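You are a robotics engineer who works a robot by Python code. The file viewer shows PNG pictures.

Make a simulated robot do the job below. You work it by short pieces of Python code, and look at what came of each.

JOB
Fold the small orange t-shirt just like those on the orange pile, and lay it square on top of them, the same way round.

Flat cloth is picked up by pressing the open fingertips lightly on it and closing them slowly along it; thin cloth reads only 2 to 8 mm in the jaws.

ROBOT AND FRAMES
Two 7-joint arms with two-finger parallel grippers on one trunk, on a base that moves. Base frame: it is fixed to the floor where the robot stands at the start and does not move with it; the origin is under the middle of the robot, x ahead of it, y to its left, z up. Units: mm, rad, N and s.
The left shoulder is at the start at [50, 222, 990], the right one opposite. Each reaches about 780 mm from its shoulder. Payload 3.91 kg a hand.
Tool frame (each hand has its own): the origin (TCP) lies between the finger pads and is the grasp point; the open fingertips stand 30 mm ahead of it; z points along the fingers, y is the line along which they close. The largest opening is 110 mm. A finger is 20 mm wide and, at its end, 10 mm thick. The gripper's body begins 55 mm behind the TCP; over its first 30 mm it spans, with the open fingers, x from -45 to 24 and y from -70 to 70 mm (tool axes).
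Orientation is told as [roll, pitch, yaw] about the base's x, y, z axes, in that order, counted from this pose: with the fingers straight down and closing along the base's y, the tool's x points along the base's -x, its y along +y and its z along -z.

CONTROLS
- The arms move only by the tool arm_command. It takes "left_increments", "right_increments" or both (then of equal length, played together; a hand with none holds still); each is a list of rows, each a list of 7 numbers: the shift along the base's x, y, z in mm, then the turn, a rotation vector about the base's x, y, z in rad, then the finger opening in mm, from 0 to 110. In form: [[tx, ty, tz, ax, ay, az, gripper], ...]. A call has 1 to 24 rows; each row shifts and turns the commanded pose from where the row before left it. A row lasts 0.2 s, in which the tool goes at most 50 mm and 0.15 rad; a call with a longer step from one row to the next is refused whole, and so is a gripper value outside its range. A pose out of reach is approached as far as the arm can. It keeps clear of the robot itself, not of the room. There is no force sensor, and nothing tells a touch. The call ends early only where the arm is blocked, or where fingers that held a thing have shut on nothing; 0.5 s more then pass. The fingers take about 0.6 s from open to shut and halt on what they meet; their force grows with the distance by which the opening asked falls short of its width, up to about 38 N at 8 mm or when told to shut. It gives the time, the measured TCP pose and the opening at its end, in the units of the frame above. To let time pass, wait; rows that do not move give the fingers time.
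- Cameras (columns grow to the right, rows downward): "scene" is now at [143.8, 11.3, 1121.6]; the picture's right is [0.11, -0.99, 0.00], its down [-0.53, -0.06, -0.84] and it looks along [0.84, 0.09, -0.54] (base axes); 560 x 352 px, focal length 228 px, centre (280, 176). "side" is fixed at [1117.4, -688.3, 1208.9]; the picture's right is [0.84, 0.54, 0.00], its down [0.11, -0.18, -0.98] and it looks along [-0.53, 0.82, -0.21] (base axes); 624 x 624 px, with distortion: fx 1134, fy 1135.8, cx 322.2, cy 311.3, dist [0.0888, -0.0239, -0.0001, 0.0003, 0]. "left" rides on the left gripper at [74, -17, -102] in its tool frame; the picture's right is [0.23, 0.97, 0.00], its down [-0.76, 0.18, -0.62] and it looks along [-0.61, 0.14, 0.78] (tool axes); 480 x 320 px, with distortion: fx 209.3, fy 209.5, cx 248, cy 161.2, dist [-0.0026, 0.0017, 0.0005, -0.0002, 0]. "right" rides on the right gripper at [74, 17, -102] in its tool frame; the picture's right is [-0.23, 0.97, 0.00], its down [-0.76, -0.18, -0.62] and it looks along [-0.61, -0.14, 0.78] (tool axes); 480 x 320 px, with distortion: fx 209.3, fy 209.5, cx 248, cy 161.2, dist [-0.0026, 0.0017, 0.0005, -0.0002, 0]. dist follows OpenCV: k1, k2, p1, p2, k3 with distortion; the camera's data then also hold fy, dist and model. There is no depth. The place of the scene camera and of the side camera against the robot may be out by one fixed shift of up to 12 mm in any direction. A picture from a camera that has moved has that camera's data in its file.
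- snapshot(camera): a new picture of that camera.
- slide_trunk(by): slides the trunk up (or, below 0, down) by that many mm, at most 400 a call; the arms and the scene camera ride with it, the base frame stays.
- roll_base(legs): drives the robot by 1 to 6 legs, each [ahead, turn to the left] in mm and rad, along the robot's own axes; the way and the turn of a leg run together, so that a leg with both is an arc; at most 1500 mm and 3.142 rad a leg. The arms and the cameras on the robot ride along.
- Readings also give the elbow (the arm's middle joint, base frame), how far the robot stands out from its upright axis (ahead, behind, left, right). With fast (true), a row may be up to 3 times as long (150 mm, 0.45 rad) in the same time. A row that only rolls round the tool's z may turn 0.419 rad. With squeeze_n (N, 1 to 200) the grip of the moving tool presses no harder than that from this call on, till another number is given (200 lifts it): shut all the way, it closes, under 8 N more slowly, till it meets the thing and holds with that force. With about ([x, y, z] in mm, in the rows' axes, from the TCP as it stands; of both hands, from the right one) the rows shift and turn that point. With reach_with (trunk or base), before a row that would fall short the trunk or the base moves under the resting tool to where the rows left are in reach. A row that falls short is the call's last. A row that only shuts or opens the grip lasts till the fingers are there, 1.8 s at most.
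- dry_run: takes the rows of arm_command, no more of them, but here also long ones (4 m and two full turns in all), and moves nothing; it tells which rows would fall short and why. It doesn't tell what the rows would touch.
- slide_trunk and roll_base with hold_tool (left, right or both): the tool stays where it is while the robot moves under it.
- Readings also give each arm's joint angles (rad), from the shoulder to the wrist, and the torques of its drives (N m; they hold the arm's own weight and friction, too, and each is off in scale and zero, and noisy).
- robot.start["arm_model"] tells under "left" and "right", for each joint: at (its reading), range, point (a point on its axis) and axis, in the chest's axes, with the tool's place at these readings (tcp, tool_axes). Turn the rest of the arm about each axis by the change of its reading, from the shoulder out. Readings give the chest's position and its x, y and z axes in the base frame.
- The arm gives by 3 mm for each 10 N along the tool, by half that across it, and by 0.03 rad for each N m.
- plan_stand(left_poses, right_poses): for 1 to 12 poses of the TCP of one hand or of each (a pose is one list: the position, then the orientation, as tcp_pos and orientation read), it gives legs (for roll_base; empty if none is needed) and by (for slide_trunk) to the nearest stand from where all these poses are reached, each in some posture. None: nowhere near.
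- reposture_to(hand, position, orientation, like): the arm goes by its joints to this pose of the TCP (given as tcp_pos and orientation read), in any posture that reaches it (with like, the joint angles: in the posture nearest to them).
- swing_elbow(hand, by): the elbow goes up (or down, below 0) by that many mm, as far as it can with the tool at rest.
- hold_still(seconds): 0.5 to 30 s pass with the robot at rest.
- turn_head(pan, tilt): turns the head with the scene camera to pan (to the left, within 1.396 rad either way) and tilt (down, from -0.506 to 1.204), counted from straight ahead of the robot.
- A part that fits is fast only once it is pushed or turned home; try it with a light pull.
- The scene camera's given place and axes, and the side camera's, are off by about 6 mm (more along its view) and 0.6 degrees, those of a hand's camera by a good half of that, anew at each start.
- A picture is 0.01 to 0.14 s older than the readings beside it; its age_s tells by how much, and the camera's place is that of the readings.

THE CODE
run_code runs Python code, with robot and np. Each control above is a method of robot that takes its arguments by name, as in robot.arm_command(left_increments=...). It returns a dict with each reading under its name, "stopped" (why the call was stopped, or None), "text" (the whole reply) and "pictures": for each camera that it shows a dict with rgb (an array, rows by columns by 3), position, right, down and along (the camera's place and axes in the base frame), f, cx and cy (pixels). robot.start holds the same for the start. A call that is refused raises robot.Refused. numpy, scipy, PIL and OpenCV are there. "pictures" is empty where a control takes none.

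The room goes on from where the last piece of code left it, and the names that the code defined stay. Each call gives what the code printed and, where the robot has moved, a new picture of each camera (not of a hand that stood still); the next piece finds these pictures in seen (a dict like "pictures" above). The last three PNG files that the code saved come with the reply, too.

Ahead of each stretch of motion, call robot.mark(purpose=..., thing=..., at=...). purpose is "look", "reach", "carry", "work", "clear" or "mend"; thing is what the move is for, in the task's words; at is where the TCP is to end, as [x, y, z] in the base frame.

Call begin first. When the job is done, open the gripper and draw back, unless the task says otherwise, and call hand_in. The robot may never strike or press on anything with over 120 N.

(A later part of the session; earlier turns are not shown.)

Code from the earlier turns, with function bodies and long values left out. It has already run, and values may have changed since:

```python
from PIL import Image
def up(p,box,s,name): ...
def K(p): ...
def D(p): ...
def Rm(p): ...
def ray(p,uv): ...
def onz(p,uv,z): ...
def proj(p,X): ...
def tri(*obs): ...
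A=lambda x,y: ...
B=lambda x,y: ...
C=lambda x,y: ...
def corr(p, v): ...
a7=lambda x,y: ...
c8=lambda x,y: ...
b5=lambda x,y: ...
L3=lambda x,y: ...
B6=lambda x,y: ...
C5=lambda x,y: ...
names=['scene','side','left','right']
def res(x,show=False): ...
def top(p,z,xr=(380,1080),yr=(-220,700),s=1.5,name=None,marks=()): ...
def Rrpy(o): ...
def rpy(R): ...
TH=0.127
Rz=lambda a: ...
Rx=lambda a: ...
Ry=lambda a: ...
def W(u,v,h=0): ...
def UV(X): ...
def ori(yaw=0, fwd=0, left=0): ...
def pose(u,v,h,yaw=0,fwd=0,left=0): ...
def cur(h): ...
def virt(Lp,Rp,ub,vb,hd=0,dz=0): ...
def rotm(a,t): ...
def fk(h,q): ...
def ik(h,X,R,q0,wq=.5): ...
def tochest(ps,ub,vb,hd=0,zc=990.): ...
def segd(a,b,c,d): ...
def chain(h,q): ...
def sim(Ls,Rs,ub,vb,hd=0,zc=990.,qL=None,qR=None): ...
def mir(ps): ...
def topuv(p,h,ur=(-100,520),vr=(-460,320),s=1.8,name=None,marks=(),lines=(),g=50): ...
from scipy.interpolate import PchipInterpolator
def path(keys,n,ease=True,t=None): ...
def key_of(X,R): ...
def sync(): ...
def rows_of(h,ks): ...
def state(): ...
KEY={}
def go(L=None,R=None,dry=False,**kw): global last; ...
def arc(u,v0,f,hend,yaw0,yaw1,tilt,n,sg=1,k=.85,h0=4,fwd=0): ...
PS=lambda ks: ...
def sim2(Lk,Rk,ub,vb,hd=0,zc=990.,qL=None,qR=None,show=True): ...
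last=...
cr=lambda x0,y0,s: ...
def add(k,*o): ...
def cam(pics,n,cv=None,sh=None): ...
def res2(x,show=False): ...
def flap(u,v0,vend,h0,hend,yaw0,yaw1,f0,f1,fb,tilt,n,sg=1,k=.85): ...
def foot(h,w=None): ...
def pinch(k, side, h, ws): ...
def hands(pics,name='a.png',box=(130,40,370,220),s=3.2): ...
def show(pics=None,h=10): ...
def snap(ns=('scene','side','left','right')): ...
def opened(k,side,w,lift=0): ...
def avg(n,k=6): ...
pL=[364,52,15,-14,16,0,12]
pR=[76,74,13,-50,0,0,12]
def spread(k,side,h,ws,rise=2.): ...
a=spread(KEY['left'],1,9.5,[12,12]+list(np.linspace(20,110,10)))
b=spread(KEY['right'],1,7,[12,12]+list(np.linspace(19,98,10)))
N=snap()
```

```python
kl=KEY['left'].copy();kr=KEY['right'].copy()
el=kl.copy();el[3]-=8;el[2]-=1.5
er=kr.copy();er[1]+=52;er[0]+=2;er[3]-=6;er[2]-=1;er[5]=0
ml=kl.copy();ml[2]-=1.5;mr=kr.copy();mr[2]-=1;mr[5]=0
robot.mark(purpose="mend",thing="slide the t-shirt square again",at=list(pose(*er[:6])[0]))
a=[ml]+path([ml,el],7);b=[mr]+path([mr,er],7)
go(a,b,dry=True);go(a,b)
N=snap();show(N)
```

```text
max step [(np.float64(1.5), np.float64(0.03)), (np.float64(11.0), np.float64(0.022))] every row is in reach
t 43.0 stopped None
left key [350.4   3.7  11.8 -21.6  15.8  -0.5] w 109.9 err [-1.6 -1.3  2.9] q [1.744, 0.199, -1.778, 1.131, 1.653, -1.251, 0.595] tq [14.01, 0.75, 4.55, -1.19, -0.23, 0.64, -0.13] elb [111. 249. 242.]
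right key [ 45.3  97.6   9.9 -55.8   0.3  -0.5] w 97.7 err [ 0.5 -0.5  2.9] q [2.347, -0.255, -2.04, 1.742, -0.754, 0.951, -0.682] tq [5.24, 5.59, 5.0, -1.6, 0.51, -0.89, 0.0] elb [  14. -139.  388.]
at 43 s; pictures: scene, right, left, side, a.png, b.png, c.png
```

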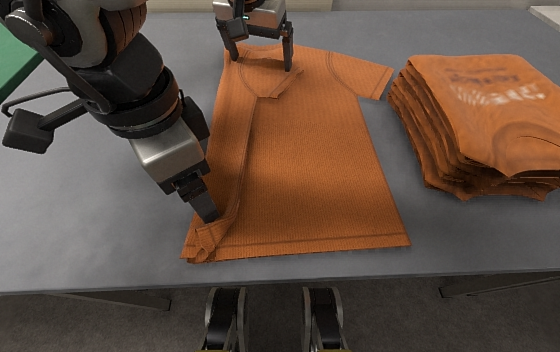

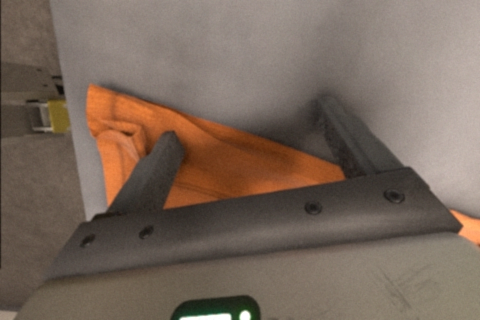

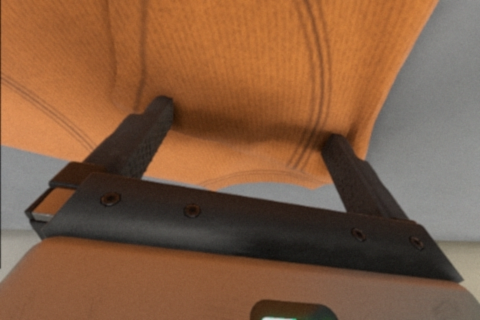

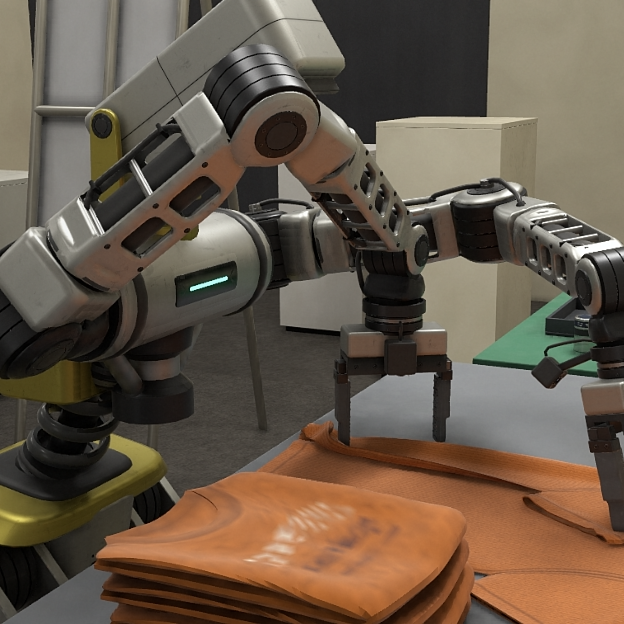

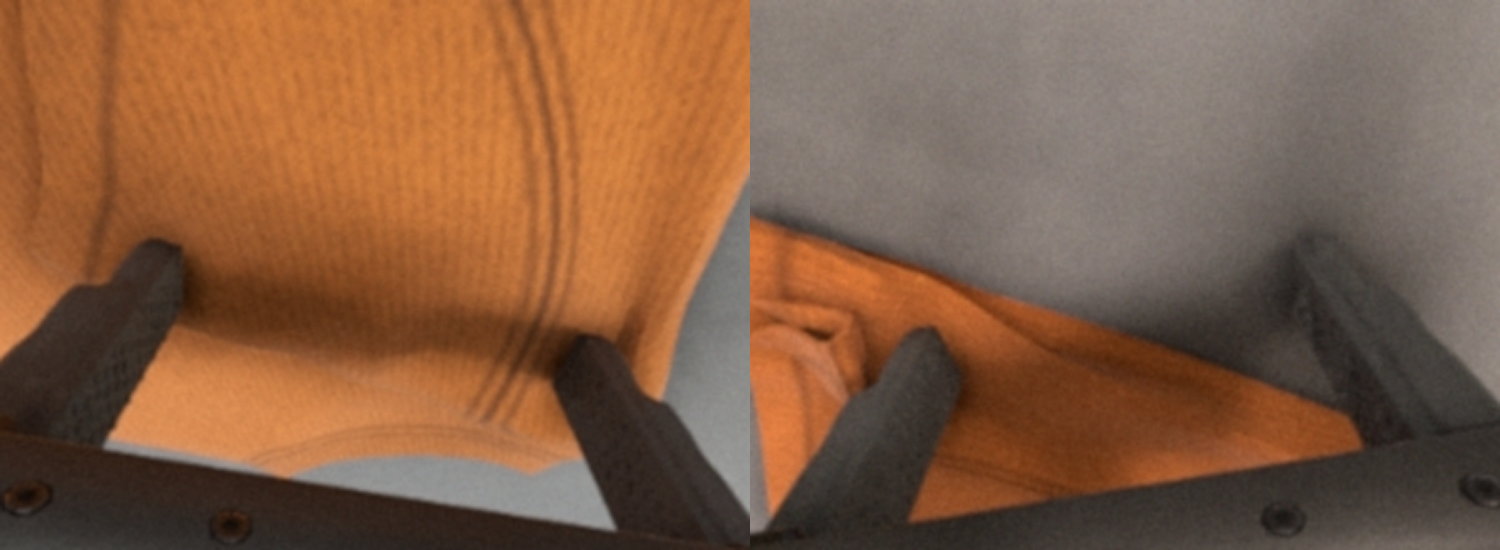

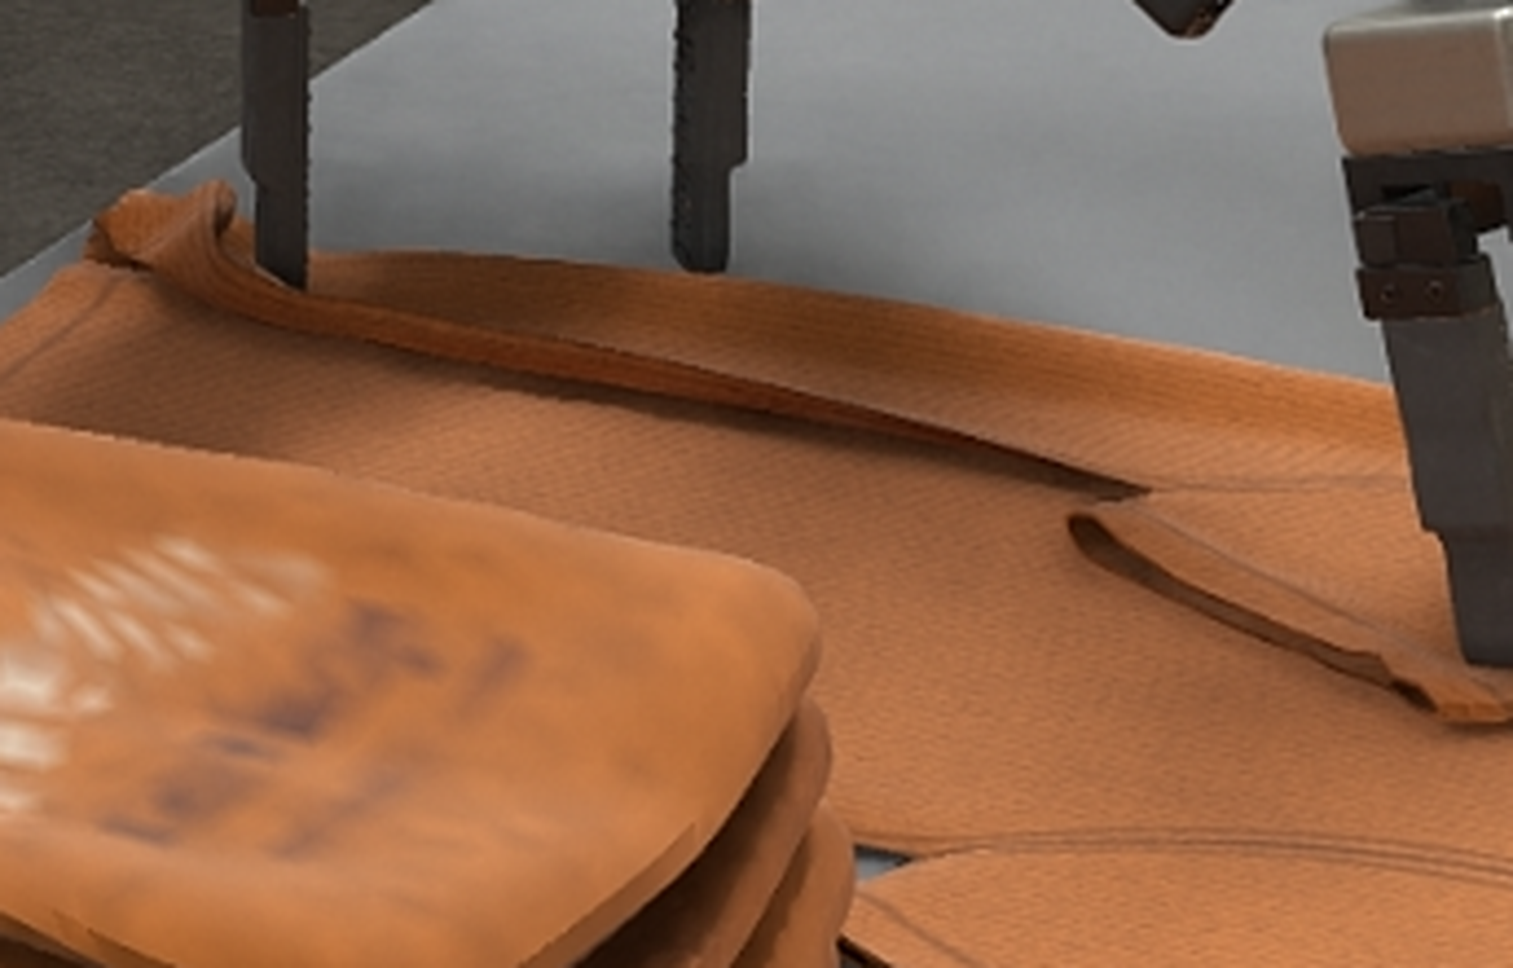

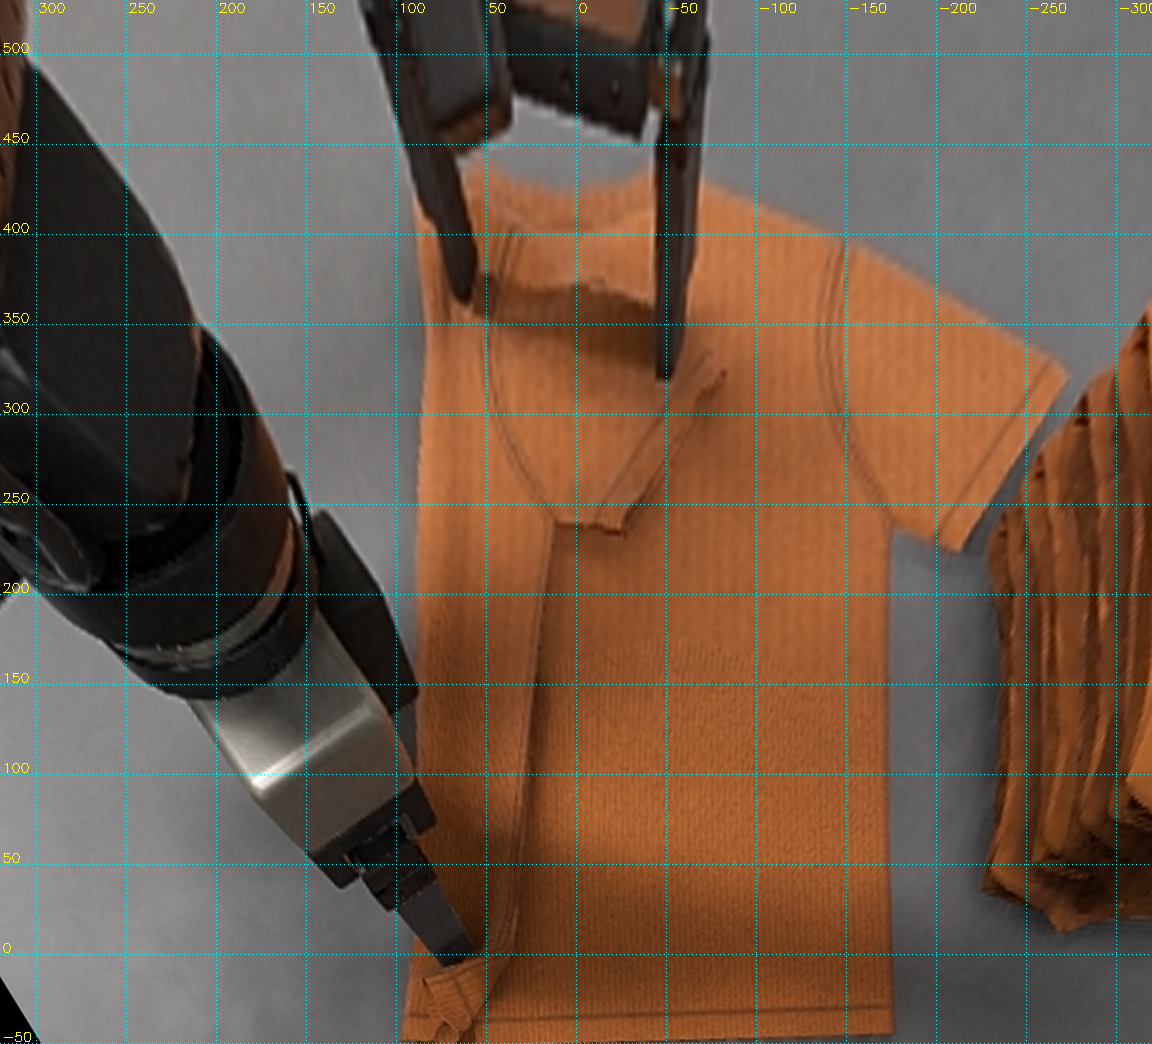

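```python
N={n:avg(n) for n in names}
def onv(p,uv,v):
    o,d=ray(p,uv);o=UV(o);d=Rz(-TH)@d;return (o+d*(v-o[1])/d[1]).round(1)
sdp=cam(N,'side');b44=cr(280,380,4.4)
print('ridge',[onv(sdp,b44(*q),80) for q in((450,250),(700,272),(1000,320),(1350,378))])
print('edge top',[onv(sdp,b44(*q),v) for q,v in(((450,318),36),((700,367),30),((950,432),22))])
print('edge bottom',[UV(onz(sdp,b44(*q),803)).round() for q in((450,360),(700,402),(950,450))])
up(N['scene'],(170,30,330,275),5,'a.png');up(N['side'],(290,405,560,510),5.6,'b.png');up(N['right'],(60,60,480,260),3.6,'c.png')
```

```text
ridge [array([40.2, 80. , 20.3]), array([106.5,  80. ,  23.9]), array([182.2,  80. ,  22.7]), array([265.2,  80. ,  21. ])]
edge top [array([58.1, 36. , 18.9]), array([124.2,  30. ,  18.4]), array([187.4,  22. ,  15. ])]
edge bottom [array([58., 37.,  8.]), array([123.,  34.,   8.]), array([186.,  29.,   8.])]
at 43 s; pictures: a.png, b.png, c.png
```

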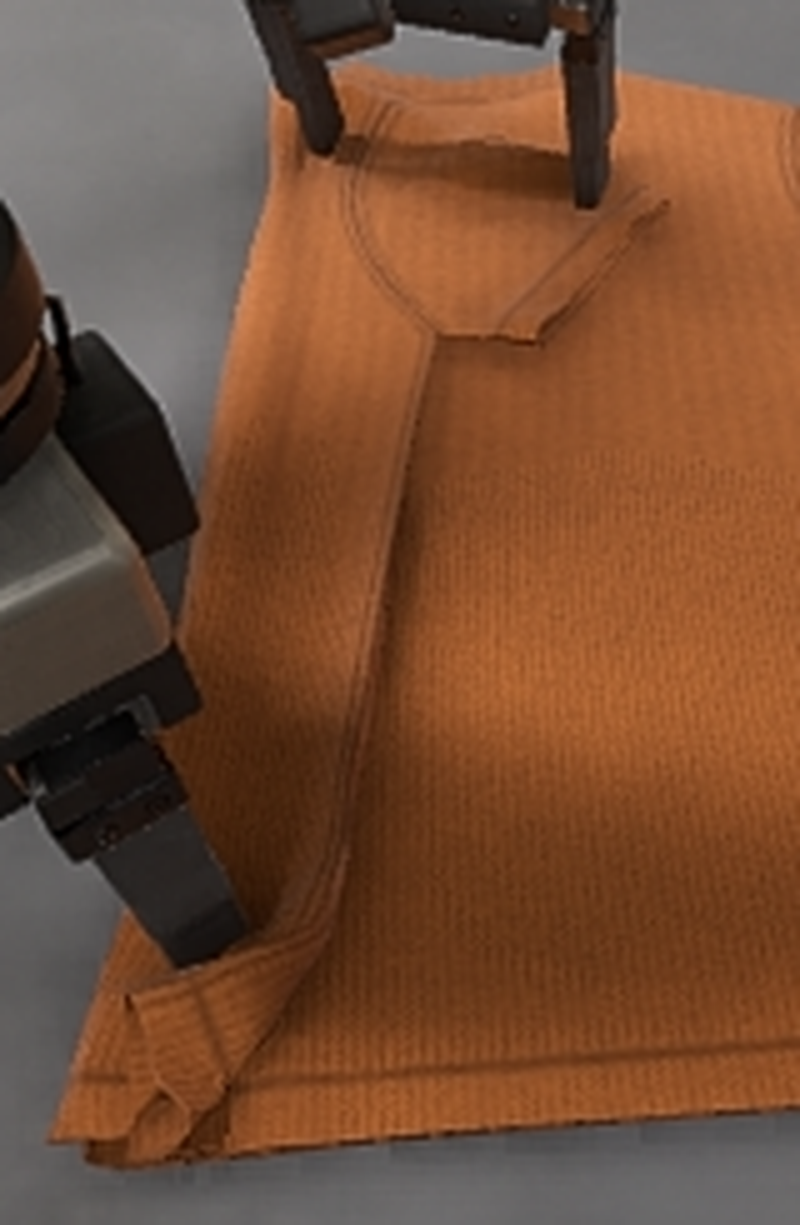

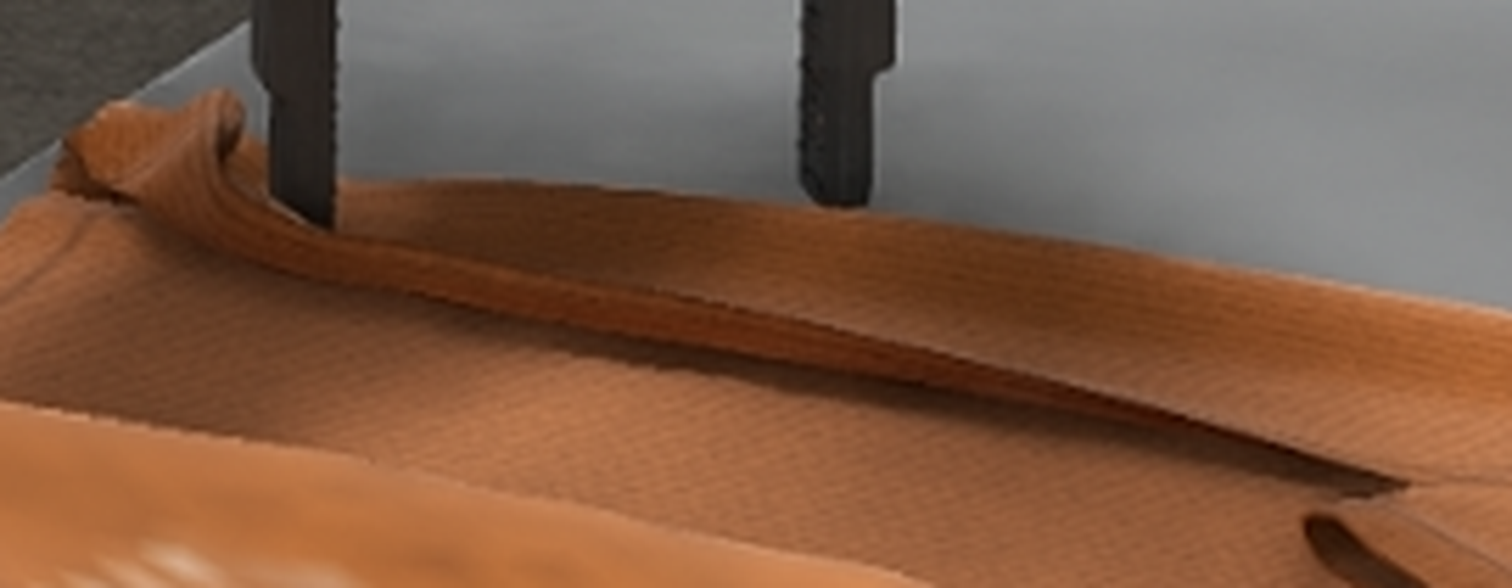

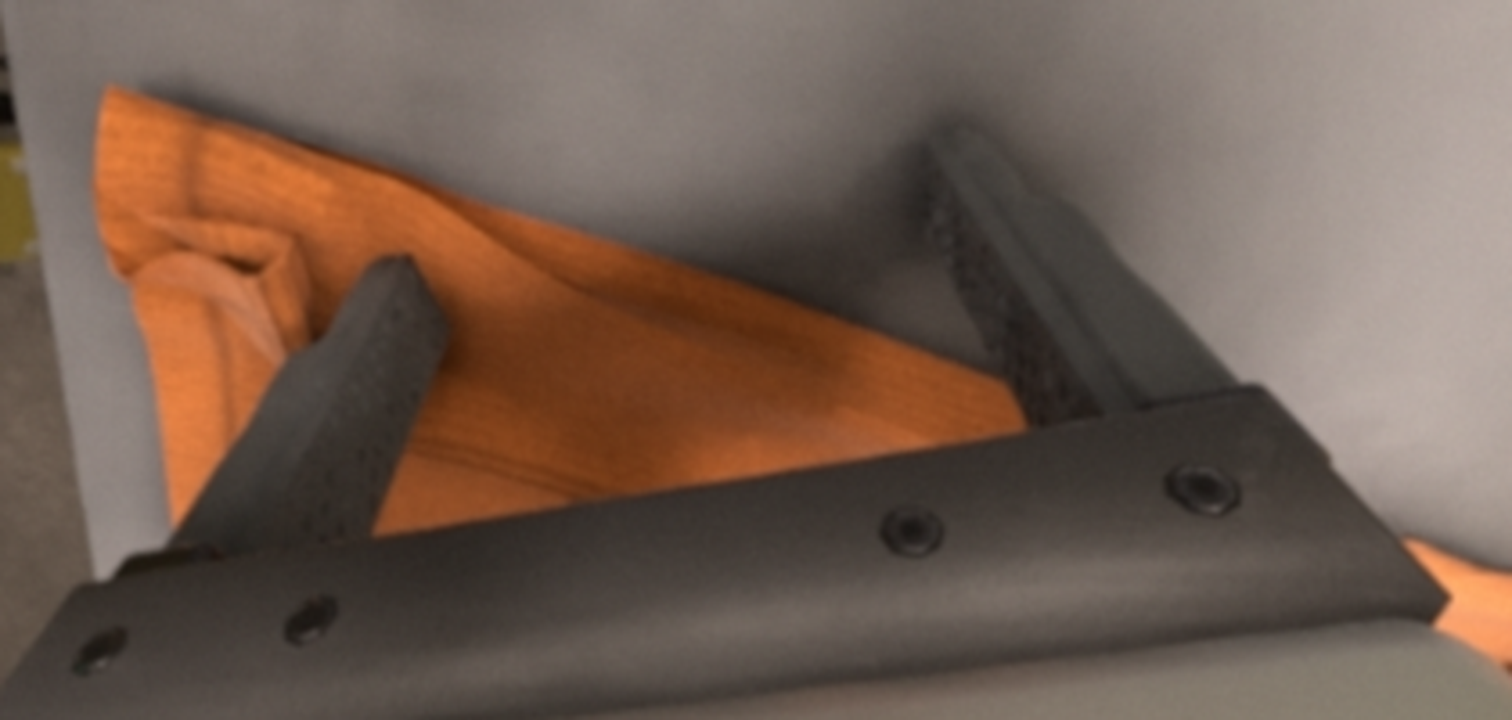

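```python
kr=KEY['right'].copy()
pR=[20,66,7,-55,0,-6,12]
b=path([kr,[45,97,32,-55,0,0,96],[21,67,32,-55,0,-5,14],pR],11,t=[0,.25,.7,1])
for w in np.linspace(20,96,9):
    q=np.array(pR,float);y=np.radians(q[3]);d=np.array([-np.sin(y),np.cos(y)]);q[:2]-=d*(w-12)/2;q[2]+=(w-12)/2*np.sin(np.radians(5));q[5]=-5;q[6]=w;b.append(q)
go(None,b,dry=True)
robot.mark(purpose="mend",thing="flatten the turned-back hem corner of the t-shirt",at=list(pose(*b[-1][:6])[0]))
go(None,b)
N=snap();hands(N,box=(60,0,420,240),s=2.1);up(N['side'],(250,380,560,520),4.8,'b.png');topuv(cam(N,'scene'),12,ur=(-90,470),vr=(-320,200),name='c.png');
```

```text
max step [(np.float64(15.1), np.float64(0.036))] every row is in reach
t 47.3 stopped None
left key [351.1   3.6  11.9 -21.7  16.   -0.6] w 109.9 err [-1.  -1.2  2.9] q [1.744, 0.199, -1.778, 1.131, 1.651, -1.25, 0.593] tq [14.14, 0.42, 4.23, -1.08, -0.02, 0.28, 0.02] elb [111. 249. 242.]
right key [-12.8  44.2  13.8 -54.9  -0.2  -3.7] w 96.0 err [0.9 1.9 3.2] q [2.435, -0.131, -1.997, 2.035, -0.745, 0.885, -0.595] tq [4.67, 4.16, 2.03, -0.29, 0.5, 0.28, -0.15] elb [   0. -175.  412.]
at 47 s; pictures: scene, right, side, a.png, b.png, c.png
```

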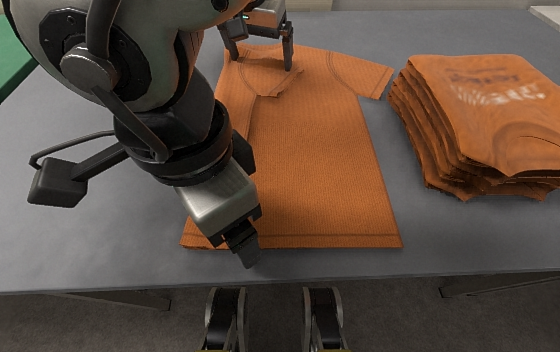

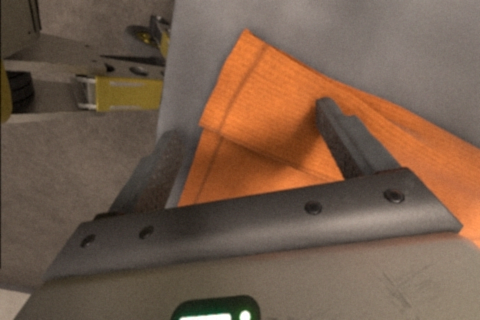

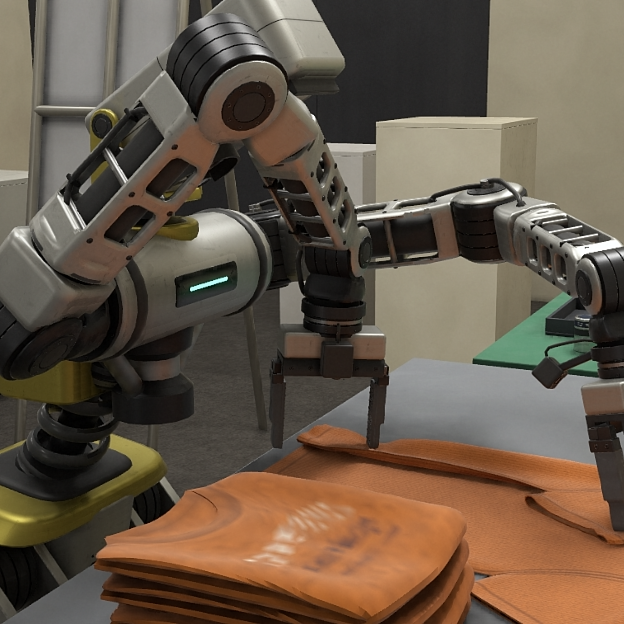

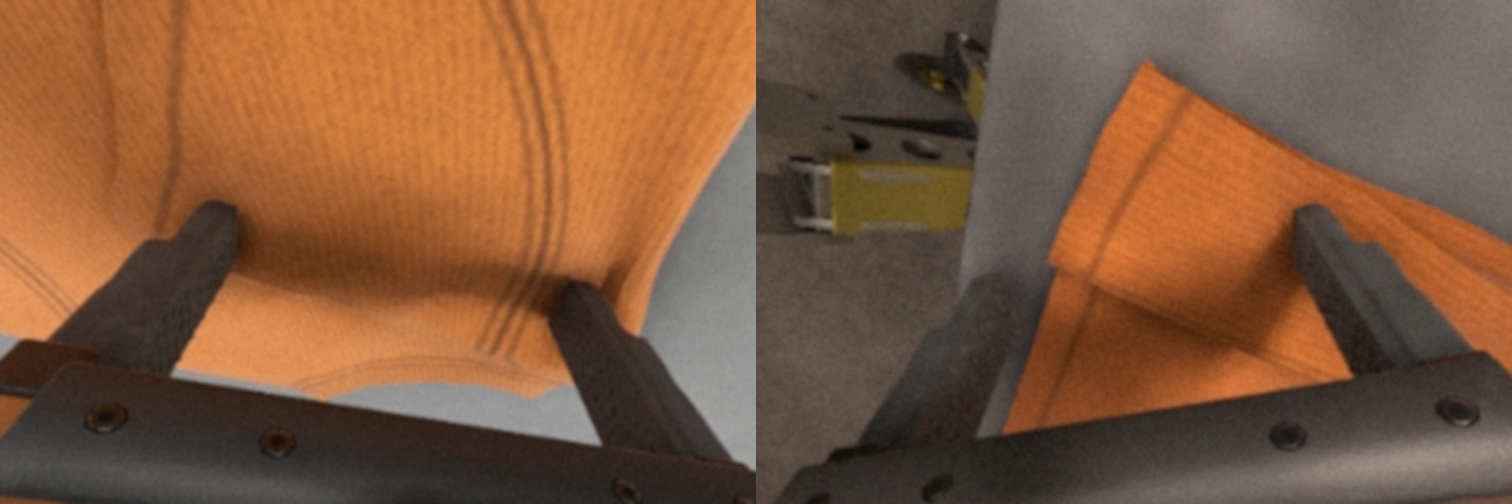

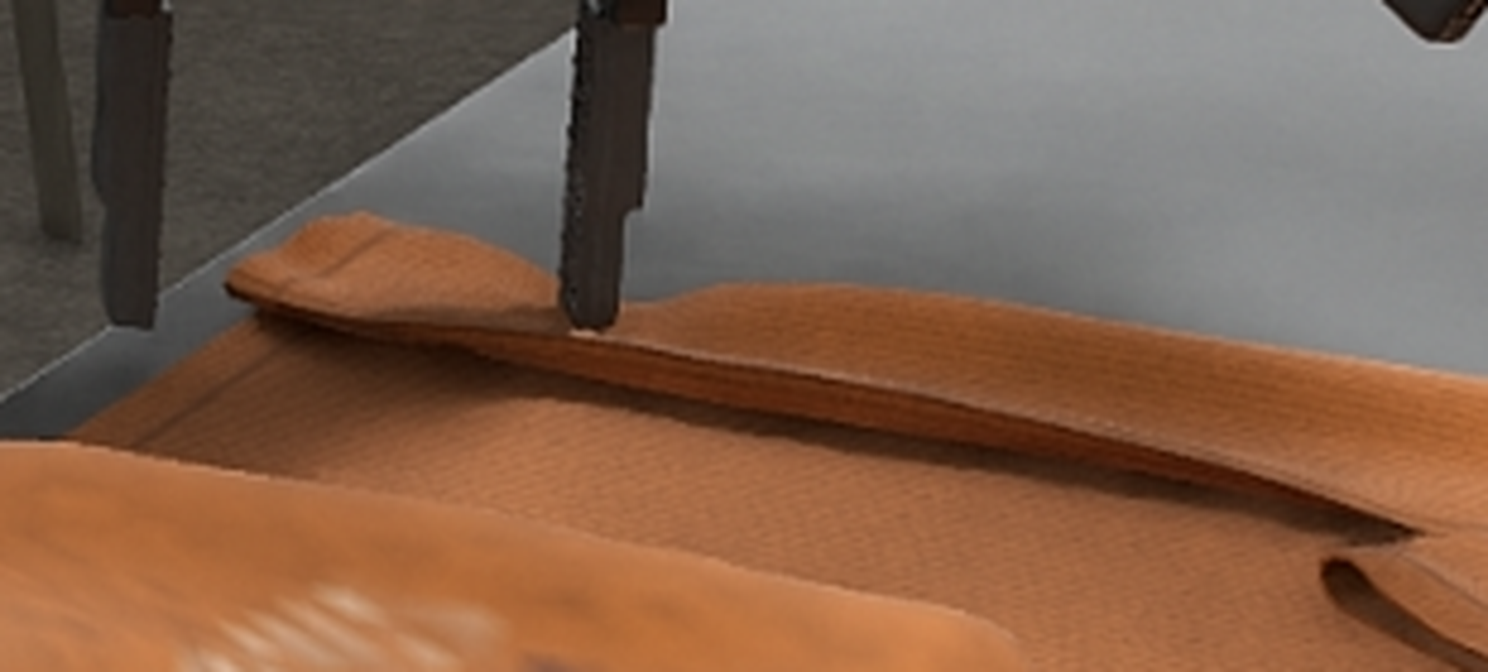

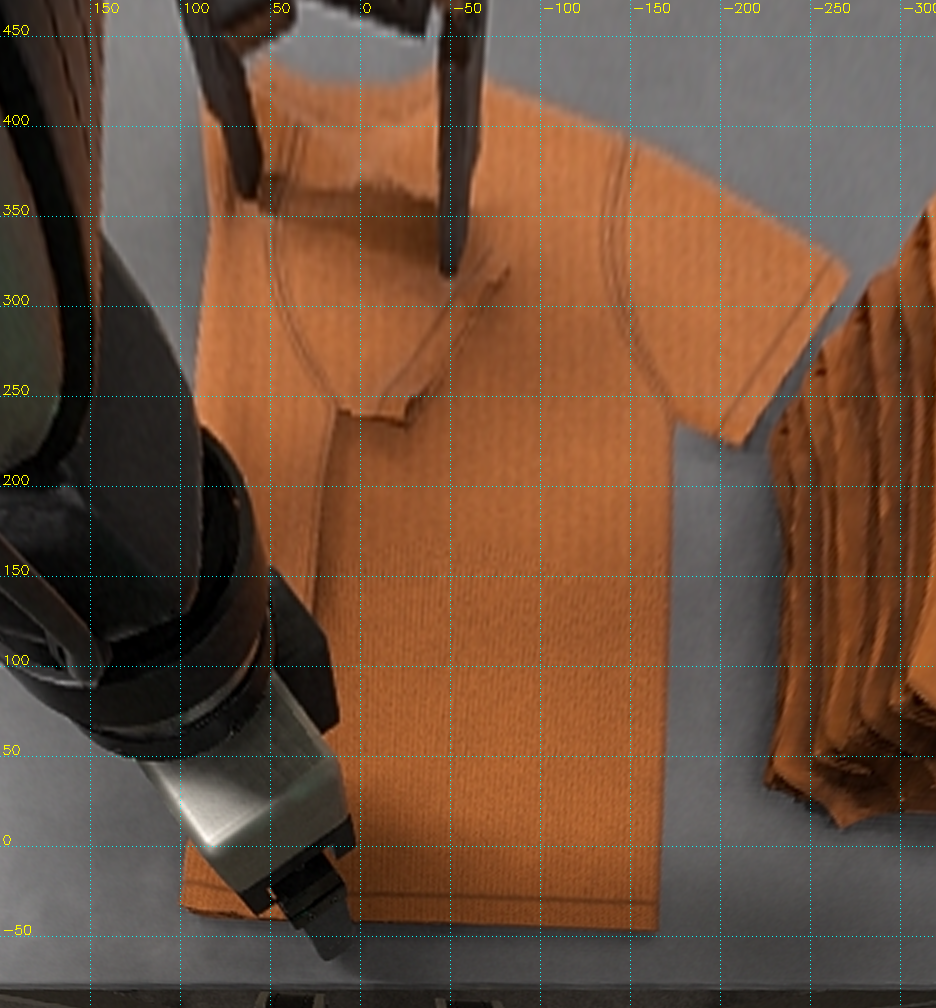

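```python
qLc=np.array(last['left_joint angles']);qRc=np.array(last['right_joint angles'])
print(UV(last['chest position']),last['robot x, y, heading'])
Lk=[[-24,-149,7,0,0,0,26],[-24,-138,7,0,0,0,0],[-23,-95,38,0,0,-18,0],[-21,-45,27,0,0,-40,0]]
Rk=[[308,-245,7,-15,5,0,26],[311,-234,7,-15,5,0,0],[315,-110,95,0,20,-15,0],[319,42,30,15,20,-35,0]]
for ub,hd in((-240,-.04),(-240,.04),(-270,.04),(-270,0),(-285,.04)):print(ub,hd);sim2(Lk,Rk,ub,0,hd,qL=qLc,qR=qRc)
```

```text
[-240.66601737   -0.21927825  195.1       ] [259.1, 252.5, 0.088]
-240 -0.04
 L [ 2.   -0.27 -1.71  1.77  1.94 -1.26  1.99] 0 wr [ 222. -140.   32.] R [ 2.05  0.49 -2.32  1.3  -1.07  1.18 -2.34] 0 wr [ 539. -219.   31.] d 153
 L [ 2.   -0.24 -1.71  1.81  1.94 -1.25  2.  ] 0 wr [ 221. -129.   32.] R [ 2.04  0.46 -2.31  1.29 -1.06  1.19 -2.33] 0 wr [ 541. -208.   31.] d 159
 L [ 1.99  0.13 -1.65  2.21  1.73 -1.03  2.13] 0 wr [218. -18.  52.] R [ 2.24  0.12 -2.26  1.36 -1.21  1.24 -2.21] 0 wr [482. -37. 100.] d 218
 L [ 2.14  0.48 -2.05  2.48  1.43 -0.43  2.11] 19 wr [237.  93.   4.] R [ 1.78 -0.37 -1.93  0.85 -1.79  1.6  -2.35] 0 wr [450. 155.   4.] d 159
-240 0.04
 L [ 1.99 -0.34 -1.69  1.72  1.94 -1.28  1.94] 0 wr [ 210. -158.   32.] R [ 2.12  0.61 -2.39  1.41 -1.09  1.16 -2.3 ] 0 wr [ 519. -261.   31.] d 146
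 L [ 1.99 -0.3  -1.69  1.76  1.93 -1.27  1.95] 0 wr [ 210. -147.   32.] R [ 2.11  0.58 -2.38  1.39 -1.08  1.16 -2.29] 0 wr [ 523. -250.   31.] d 152
 L [ 1.97  0.07 -1.63  2.16  1.74 -1.05  2.05] 0 wr [216. -36.  52.] R [ 2.28  0.21 -2.31  1.46 -1.23  1.23 -2.16] 0 wr [477. -76. 100.] d 214
 L [ 1.85  0.52 -1.8   2.48  1.36 -0.68  2.05] 6 wr [230.  83.   2.] R [ 2.01 -0.37 -2.33  0.99 -1.33  1.38 -2.27] 0 wr [461. 119.   4.] d 177
-270 0.04
 L [ 1.95 -0.31 -1.7   1.65  1.93 -1.3   1.85] 0 wr [ 240. -159.   32.] R [ 2.04  0.55 -2.34  1.23 -1.06  1.21 -2.38] 0 wr [ 549. -262.   31.] d 152
 L [ 1.96 -0.27 -1.71  1.7   1.92 -1.3   1.86] 0 wr [ 240. -148.   32.] R [ 2.03  0.52 -2.33  1.21 -1.06  1.21 -2.37] 0 wr [ 553. -251.   31.] d 158
 L [ 1.93  0.11 -1.64  2.09  1.76 -1.07  1.94] 0 wr [246. -37.  52.] R [ 2.22  0.18 -2.3   1.3  -1.22  1.25 -2.25] 0 wr [507. -77. 100.] d 217
 L [ 1.72  0.57 -1.71  2.42  1.41 -0.77  1.89] 0 wr [253.  86.   1.] R [ 1.88 -0.37 -2.24  0.78 -1.47  1.45 -2.4 ] 0 wr [491. 118.   4.] d 168
-270 0
 L [ 1.96 -0.27 -1.72  1.68  1.93 -1.29  1.87] 0 wr [ 246. -149.   32.] R [ 2.01  0.48 -2.31  1.17 -1.05  1.22 -2.41] 0 wr [ 559. -240.   31.] d 154
 L [ 1.96 -0.24 -1.72  1.73  1.92 -1.29  1.88] 0 wr [ 246. -138.   32.] R [ 2.    0.45 -2.3   1.15 -1.04  1.22 -2.4 ] 0 wr [ 562. -229.   31.] d 159
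 L [ 1.95  0.14 -1.66  2.12  1.75 -1.07  1.97] 0 wr [247. -27.  52.] R [ 2.19  0.12 -2.28  1.25 -1.21  1.25 -2.28] 0 wr [510. -56. 100.] d 214
 L [ 1.74  0.61 -1.72  2.45  1.38 -0.76  1.94] 0 wr [249.  96.   1.] R [ 1.72 -0.37 -1.89  0.69 -1.87  1.59 -2.46] 0 wr [486. 137.   4.] d 162
-285 0.04
 L [ 1.94 -0.3  -1.71  1.61  1.92 -1.32  1.8 ] 0 wr [ 255. -159.   32.] R [ 2.    0.51 -2.32  1.12 -1.05  1.23 -2.43] 0 wr [ 564. -263.   31.] d 153
 L [ 1.94 -0.26 -1.72  1.66  1.92 -1.31  1.81] 0 wr [ 255. -148.   32.] R [ 1.99  0.48 -2.31  1.1  -1.04  1.24 -2.42] 0 wr [ 568. -252.   31.] d 158
 L [ 1.92  0.12 -1.65  2.05  1.77 -1.09  1.88] 0 wr [261. -38.  52.] R [ 2.18  0.15 -2.3   1.21 -1.22  1.26 -2.3 ] 0 wr [522. -77. 100.] d 211
 L [ 1.71  0.58 -1.7   2.37  1.46 -0.76  1.81] 0 wr [268.  86.   1.] R [ 1.78 -0.37 -2.09  0.65 -1.66  1.51 -2.48] 0 wr [506. 117.   4.] d 156
at 47 s; pictures: none, as the robot has not moved
```

```python
gL=[-30,-146,16,0,0,0,27];gR=[310,-242,16,-20,5,0,28]
kl=KEY['left'].copy();kr=KEY['right'].copy();kl[2]=12;kr[2]=14
a=path([kl,[349,5,55,-20,15,0,105],[170,25,95,-10,8,0,60],[-15,-85,75,0,0,0,30],gL],22,t=[0,.2,.5,.78,1])
b=path([kr,[-8,35,60,-52,0,-2,90],[110,-175,140,-35,3,0,50],[285,-238,110,-22,5,0,30],gR],22,t=[0,.18,.48,.76,1])
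go(a,b,dry=True)
fL=flap(-30,137,52,8,28,0,0,0,0,0,32,4,sg=-1,k=.6);fR=flap(315,232,-32,8,30,20,-20,5,20,10,30,4,sg=-1,k=.6)
go(a[1::2]+fL,b[1::2]+fR,dry=True)
sim2(a[1::3],b[1::3],-240,0,-.04,qL=qLc,qR=qRc);
```

```text
max step [(np.float64(61.1), np.float64(0.07)), (np.float64(68.3), np.float64(0.077))] every row is in reach
max step [(np.float64(116.7), np.float64(0.184)), (np.float64(134.4), np.float64(0.355))] every row is in reach
 L [ 1.76  0.21 -1.77  1.13  1.67 -1.27  0.58] 0 wr [535.  51.  40.] R [ 2.45 -0.11 -1.97  2.03 -0.72  0.93 -0.61] 0 wr [237.  60.  51.] d 188
 L [ 1.8   0.19 -1.75  1.11  1.69 -1.32  0.59] 0 wr [534.  47.  63.] R [ 2.49 -0.04 -1.93  2.04 -0.71  0.98 -0.65] 0 wr [235.  52.  77.] d 194
 L [ 1.88  0.25 -1.74  1.27  1.73 -1.4   0.74] 0 wr [503.  46.  93.] R [ 2.53  0.27 -1.96  2.12 -0.75  1.15 -0.91] 0 wr [265. -20. 126.] d 231
 L [ 2.04  0.41 -1.71  1.82  1.87 -1.47  1.24] 0 wr [378.  45. 118.] R [ 2.52  0.7  -2.12  1.98 -0.95  1.45 -1.54] 0 wr [ 357. -161.  164.] d 208
 L [ 2.13  0.14 -1.63  2.01  2.07 -1.37  1.82] 0 wr [255. -38. 109.] R [ 2.26  0.58 -2.16  1.44 -1.07  1.45 -2.09] 0 wr [ 492. -205.  145.] d 271
 L [ 2.13 -0.1  -1.63  1.9   2.07 -1.3   1.96] 0 wr [221. -98.  87.] R [ 2.13  0.52 -2.17  1.29 -1.1   1.4  -2.22] 0 wr [ 530. -213.  109.] d 193
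 L [ 2.09 -0.22 -1.68  1.82  2.03 -1.25  1.98] 0 wr [ 216. -126.   58.] R [ 2.05  0.51 -2.19  1.28 -1.13  1.31 -2.24] 0 wr [ 540. -214.   65.] d 164
at 47 s; pictures: scene, side
```

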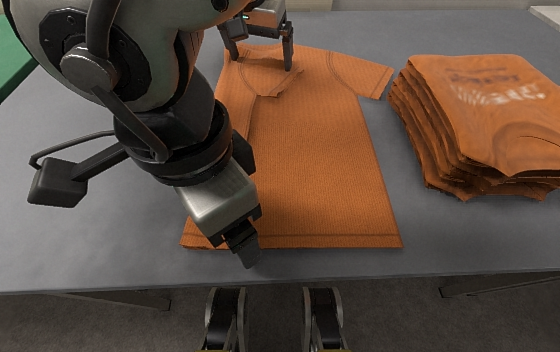

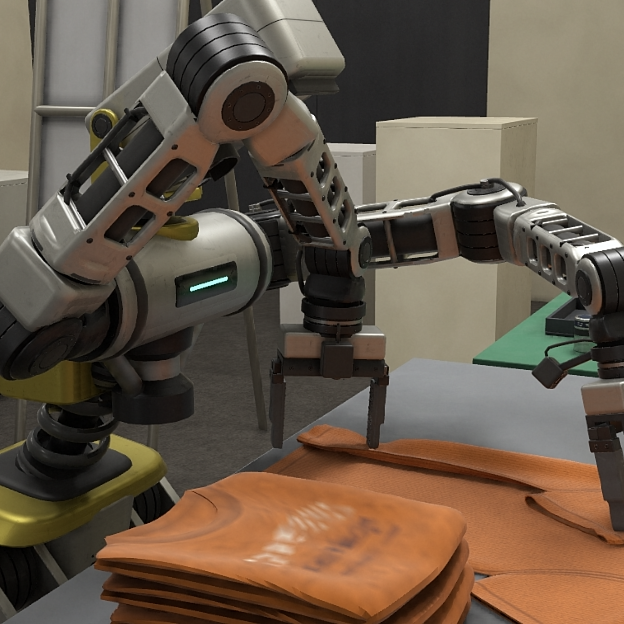

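```python
def flow(keys,n):
    k=np.array(keys,float);d=np.maximum(np.sqrt(np.linalg.norm(np.diff(k[:,:3],axis=0),axis=1)**2+(4*np.linalg.norm(np.diff(k[:,3:6],axis=0),axis=1))**2),1)
    t=np.r_[0,np.cumsum(d)];f=PchipInterpolator(t,k);tt=np.linspace(0,t[-1],400);q=f(tt)
    ds=np.sqrt((np.diff(q[:,:3],axis=0)**2).sum(1)+16*(np.diff(q[:,3:6],axis=0)**2).sum(1))+1e-6;L=np.r_[0,np.cumsum(ds)]
    s=np.arange(1,n+1)/n;s=s-0.6*np.sin(2*np.pi*s)/(2*np.pi)
    return list(f(np.interp(s*L[-1],L,tt)))
a=flow([kl,[349,5,55,-20,15,0,105],[170,25,95,-10,8,0,60],[-15,-95,75,0,0,0,30],gL],21)
b=flow([kr,[-8,35,60,-52,0,-2,90],[110,-175,140,-35,3,0,50],[295,-238,110,-22,5,0,30],gR],21)
go(a,b,dry=True)
sim2(a[1::3],b[1::3],-240,0,-.04,qL=qLc,qR=qRc)
robot.mark(purpose="reach",thing="the right sleeve and right hem corner of the small orange t-shirt",at=list(pose(*gR[:6])[0]))
go(a,b)
N=snap()
x=topuv(cam(N,'left'),9,ur=(-85,65),vr=(-230,-80),s=5,lines=foot('left'),g=25)
y=topuv(cam(N,'right'),9,ur=(240,390),vr=(-310,-160),s=5,lines=foot('right'),g=25)
Image.fromarray(np.hstack([x,y])).save('a.png');topuv(cam(N,'scene'),12,ur=(-90,470),vr=(-320,200),name='c.png');
```

```text
max step [(np.float64(39.8), np.float64(0.05)), (np.float64(45.0), np.float64(0.062))] every row is in reach
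 L [ 1.78  0.2  -1.76  1.12  1.68 -1.3   0.59] 0 wr [535.  49.  51.] R [ 2.47 -0.08 -1.95  2.04 -0.72  0.95 -0.63] 0 wr [236.  57.  63.] d 190
 L [ 1.87  0.23 -1.74  1.21  1.73 -1.4   0.71] 0 wr [513.  45.  92.] R [ 2.51  0.1  -1.91  2.07 -0.71  1.08 -0.78] 0 wr [247.  25. 110.] d 221
 L [ 1.98  0.36 -1.73  1.61  1.79 -1.46  1.03] 0 wr [433.  47. 113.] R [ 2.54  0.44 -1.98  2.13 -0.79  1.27 -1.07] 0 wr [284. -62. 147.] d 184
 L [ 2.07  0.38 -1.68  1.95  1.94 -1.47  1.45] 0 wr [333.  28. 118.] R [ 2.5   0.7  -2.11  1.98 -0.96  1.46 -1.54] 0 wr [ 359. -161.  164.] d 193
 L [ 2.12  0.13 -1.62  1.99  2.07 -1.38  1.81] 0 wr [258. -40. 110.] R [ 2.29  0.6  -2.14  1.52 -1.06  1.47 -2.  ] 0 wr [ 474. -198.  152.] d 262
 L [ 2.12 -0.12 -1.62  1.88  2.07 -1.31  1.96] 0 wr [ 222. -104.   86.] R [ 2.11  0.52 -2.15  1.26 -1.11  1.4  -2.23] 0 wr [ 536. -213.  103.] d 187
 L [ 2.07 -0.24 -1.69  1.81  2.01 -1.24  1.99] 0 wr [ 216. -131.   50.] R [ 2.02  0.52 -2.18  1.28 -1.15  1.3  -2.23] 0 wr [ 541. -214.   52.] d 159
t 52.0 stopped None
left key [ -30.2 -147.    16.5    0.2   -0.     0.5] w 26.1 err [-0.  -1.3  0.5] q [2.035, -0.278, -1.691, 1.772, 1.983, -1.264, 1.995] tq [9.42, 4.19, 5.39, -1.88, -0.04, 0.09, 0.06] elb [ 66. 110. 318.]
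right key [ 309.1 -241.4   14.9  -20.1    4.9    0. ] w 29.0 err [-0.9  0.5 -1.1] q [1.969, 0.545, -2.124, 1.293, -1.215, 1.306, -2.204] tq [12.03, -0.76, 7.2, -1.53, -0.29, -0.17, -0.12] elb [  43. -373.  287.]
at 52 s; pictures: scene, right, left, side, a.png, c.png
```

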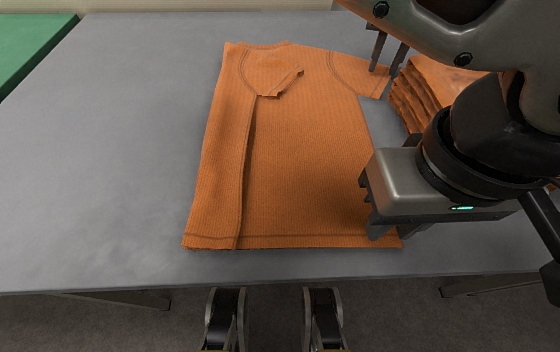

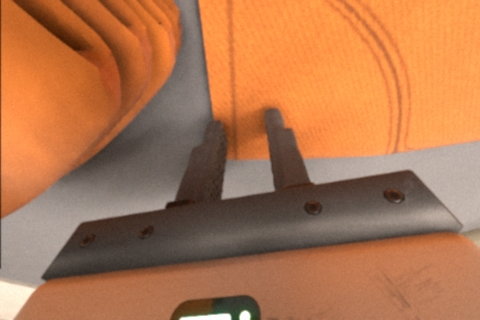

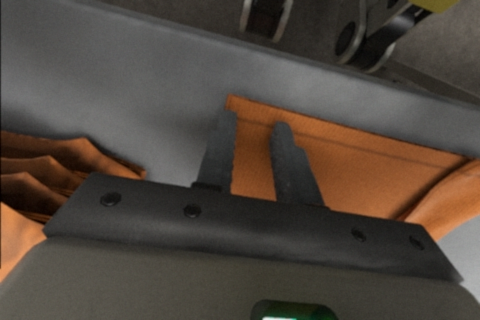

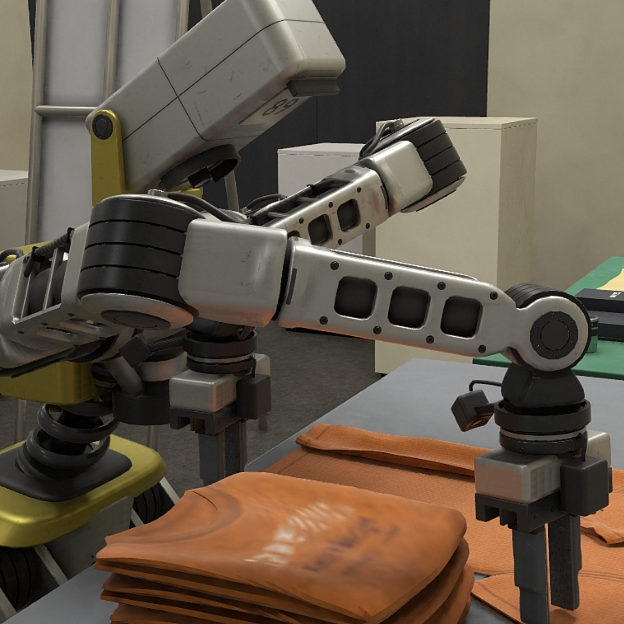

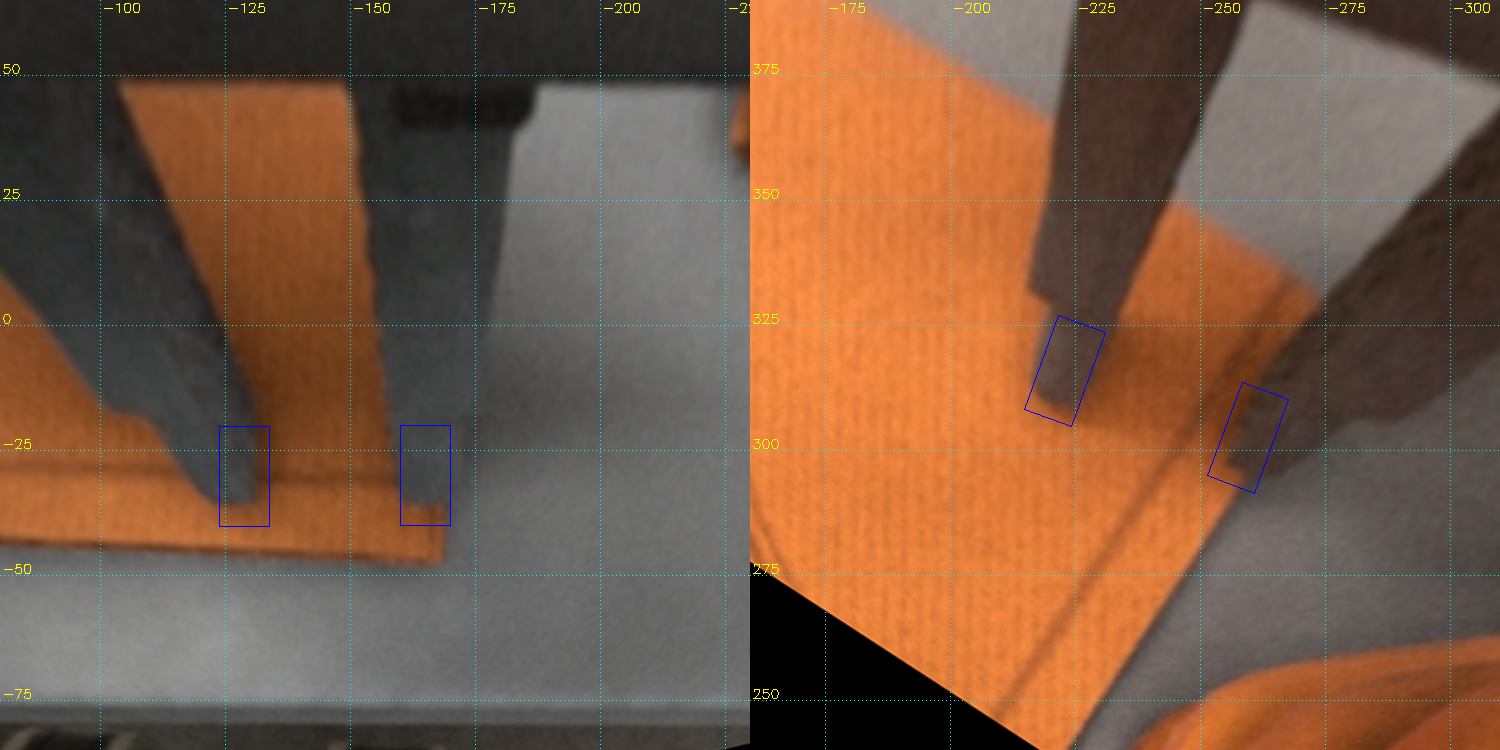

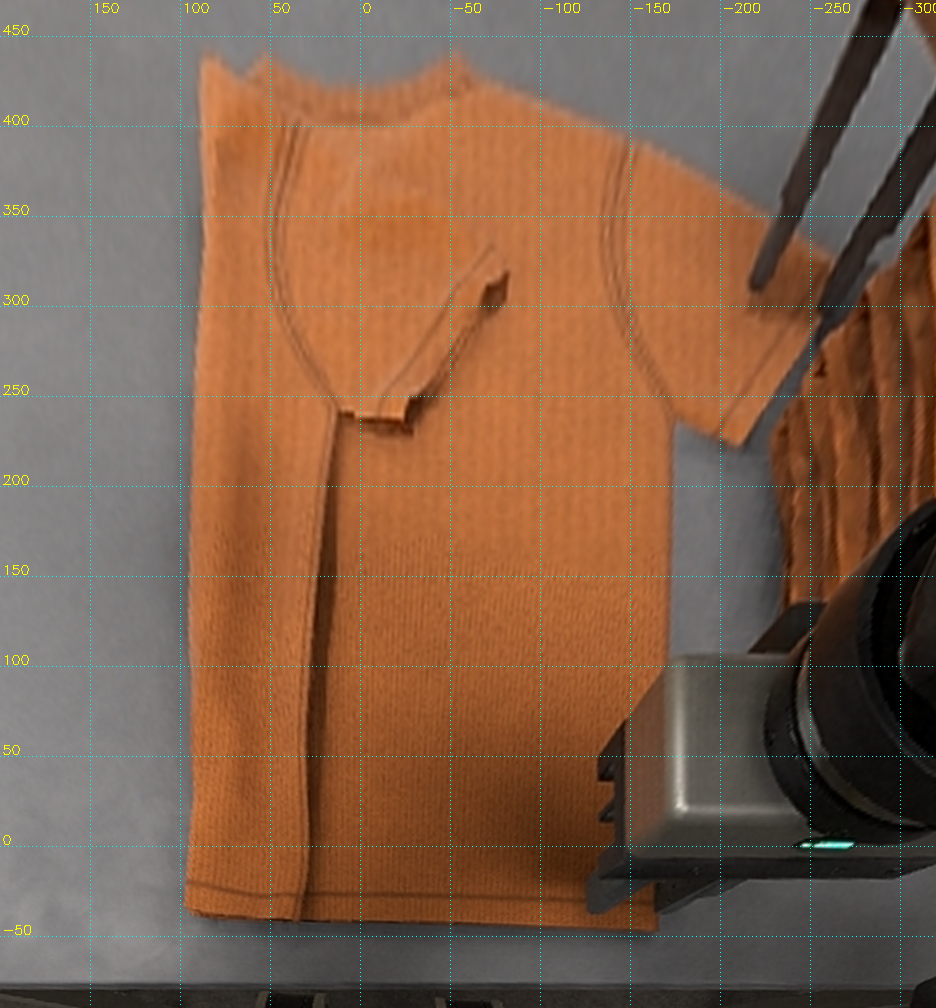

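```python
gL=[-31,-147.5,3.5,0,0,0,27];gR=[311,-244,4.5,-20,5,0,28]
robot.mark(purpose="work",thing="pinch the right sleeve and right hem corner of the t-shirt",at=list(pose(*gR[:6])[0]))
ws=[24,20,16,12,6,0,0]
a=path([KEY['left'],gL],3)+[np.array(gL)]+pinch(gL,-1,3.5,ws);b=path([KEY['right'],gR],3)+[np.array(gR)]+pinch(gR,-1,4.5,ws)
go(a,b)
N=snap();hands(N);topuv(cam(N,'scene'),12,ur=(-90,470),vr=(-320,200),name='c.png');up(N['side'],(440,520,624,624),6,'b.png')
```

```text
t 54.8 stopped None
left key [ -31.6 -138.1    6.8    0.4    0.2    0.3] w 3.5 err [-0.5 -1.3  3.3] q [2.025, -0.258, -1.714, 1.82, 1.955, -1.234, 2.023] tq [7.84, 2.02, 3.15, -0.87, 0.06, -0.11, 0.0] elb [ 70. 116. 316.]
right key [ 314.7 -233.4    8.4  -20.2    5.    -0. ] w 3.5 err [-0.1  0.2  3.9] q [1.953, 0.508, -2.14, 1.262, -1.201, 1.285, -2.203] tq [9.36, -1.11, 5.07, -1.13, -0.12, -0.4, -0.15] elb [  50. -364.  285.]
at 55 s; pictures: scene, right, left, side, a.png, c.png, b.png
```

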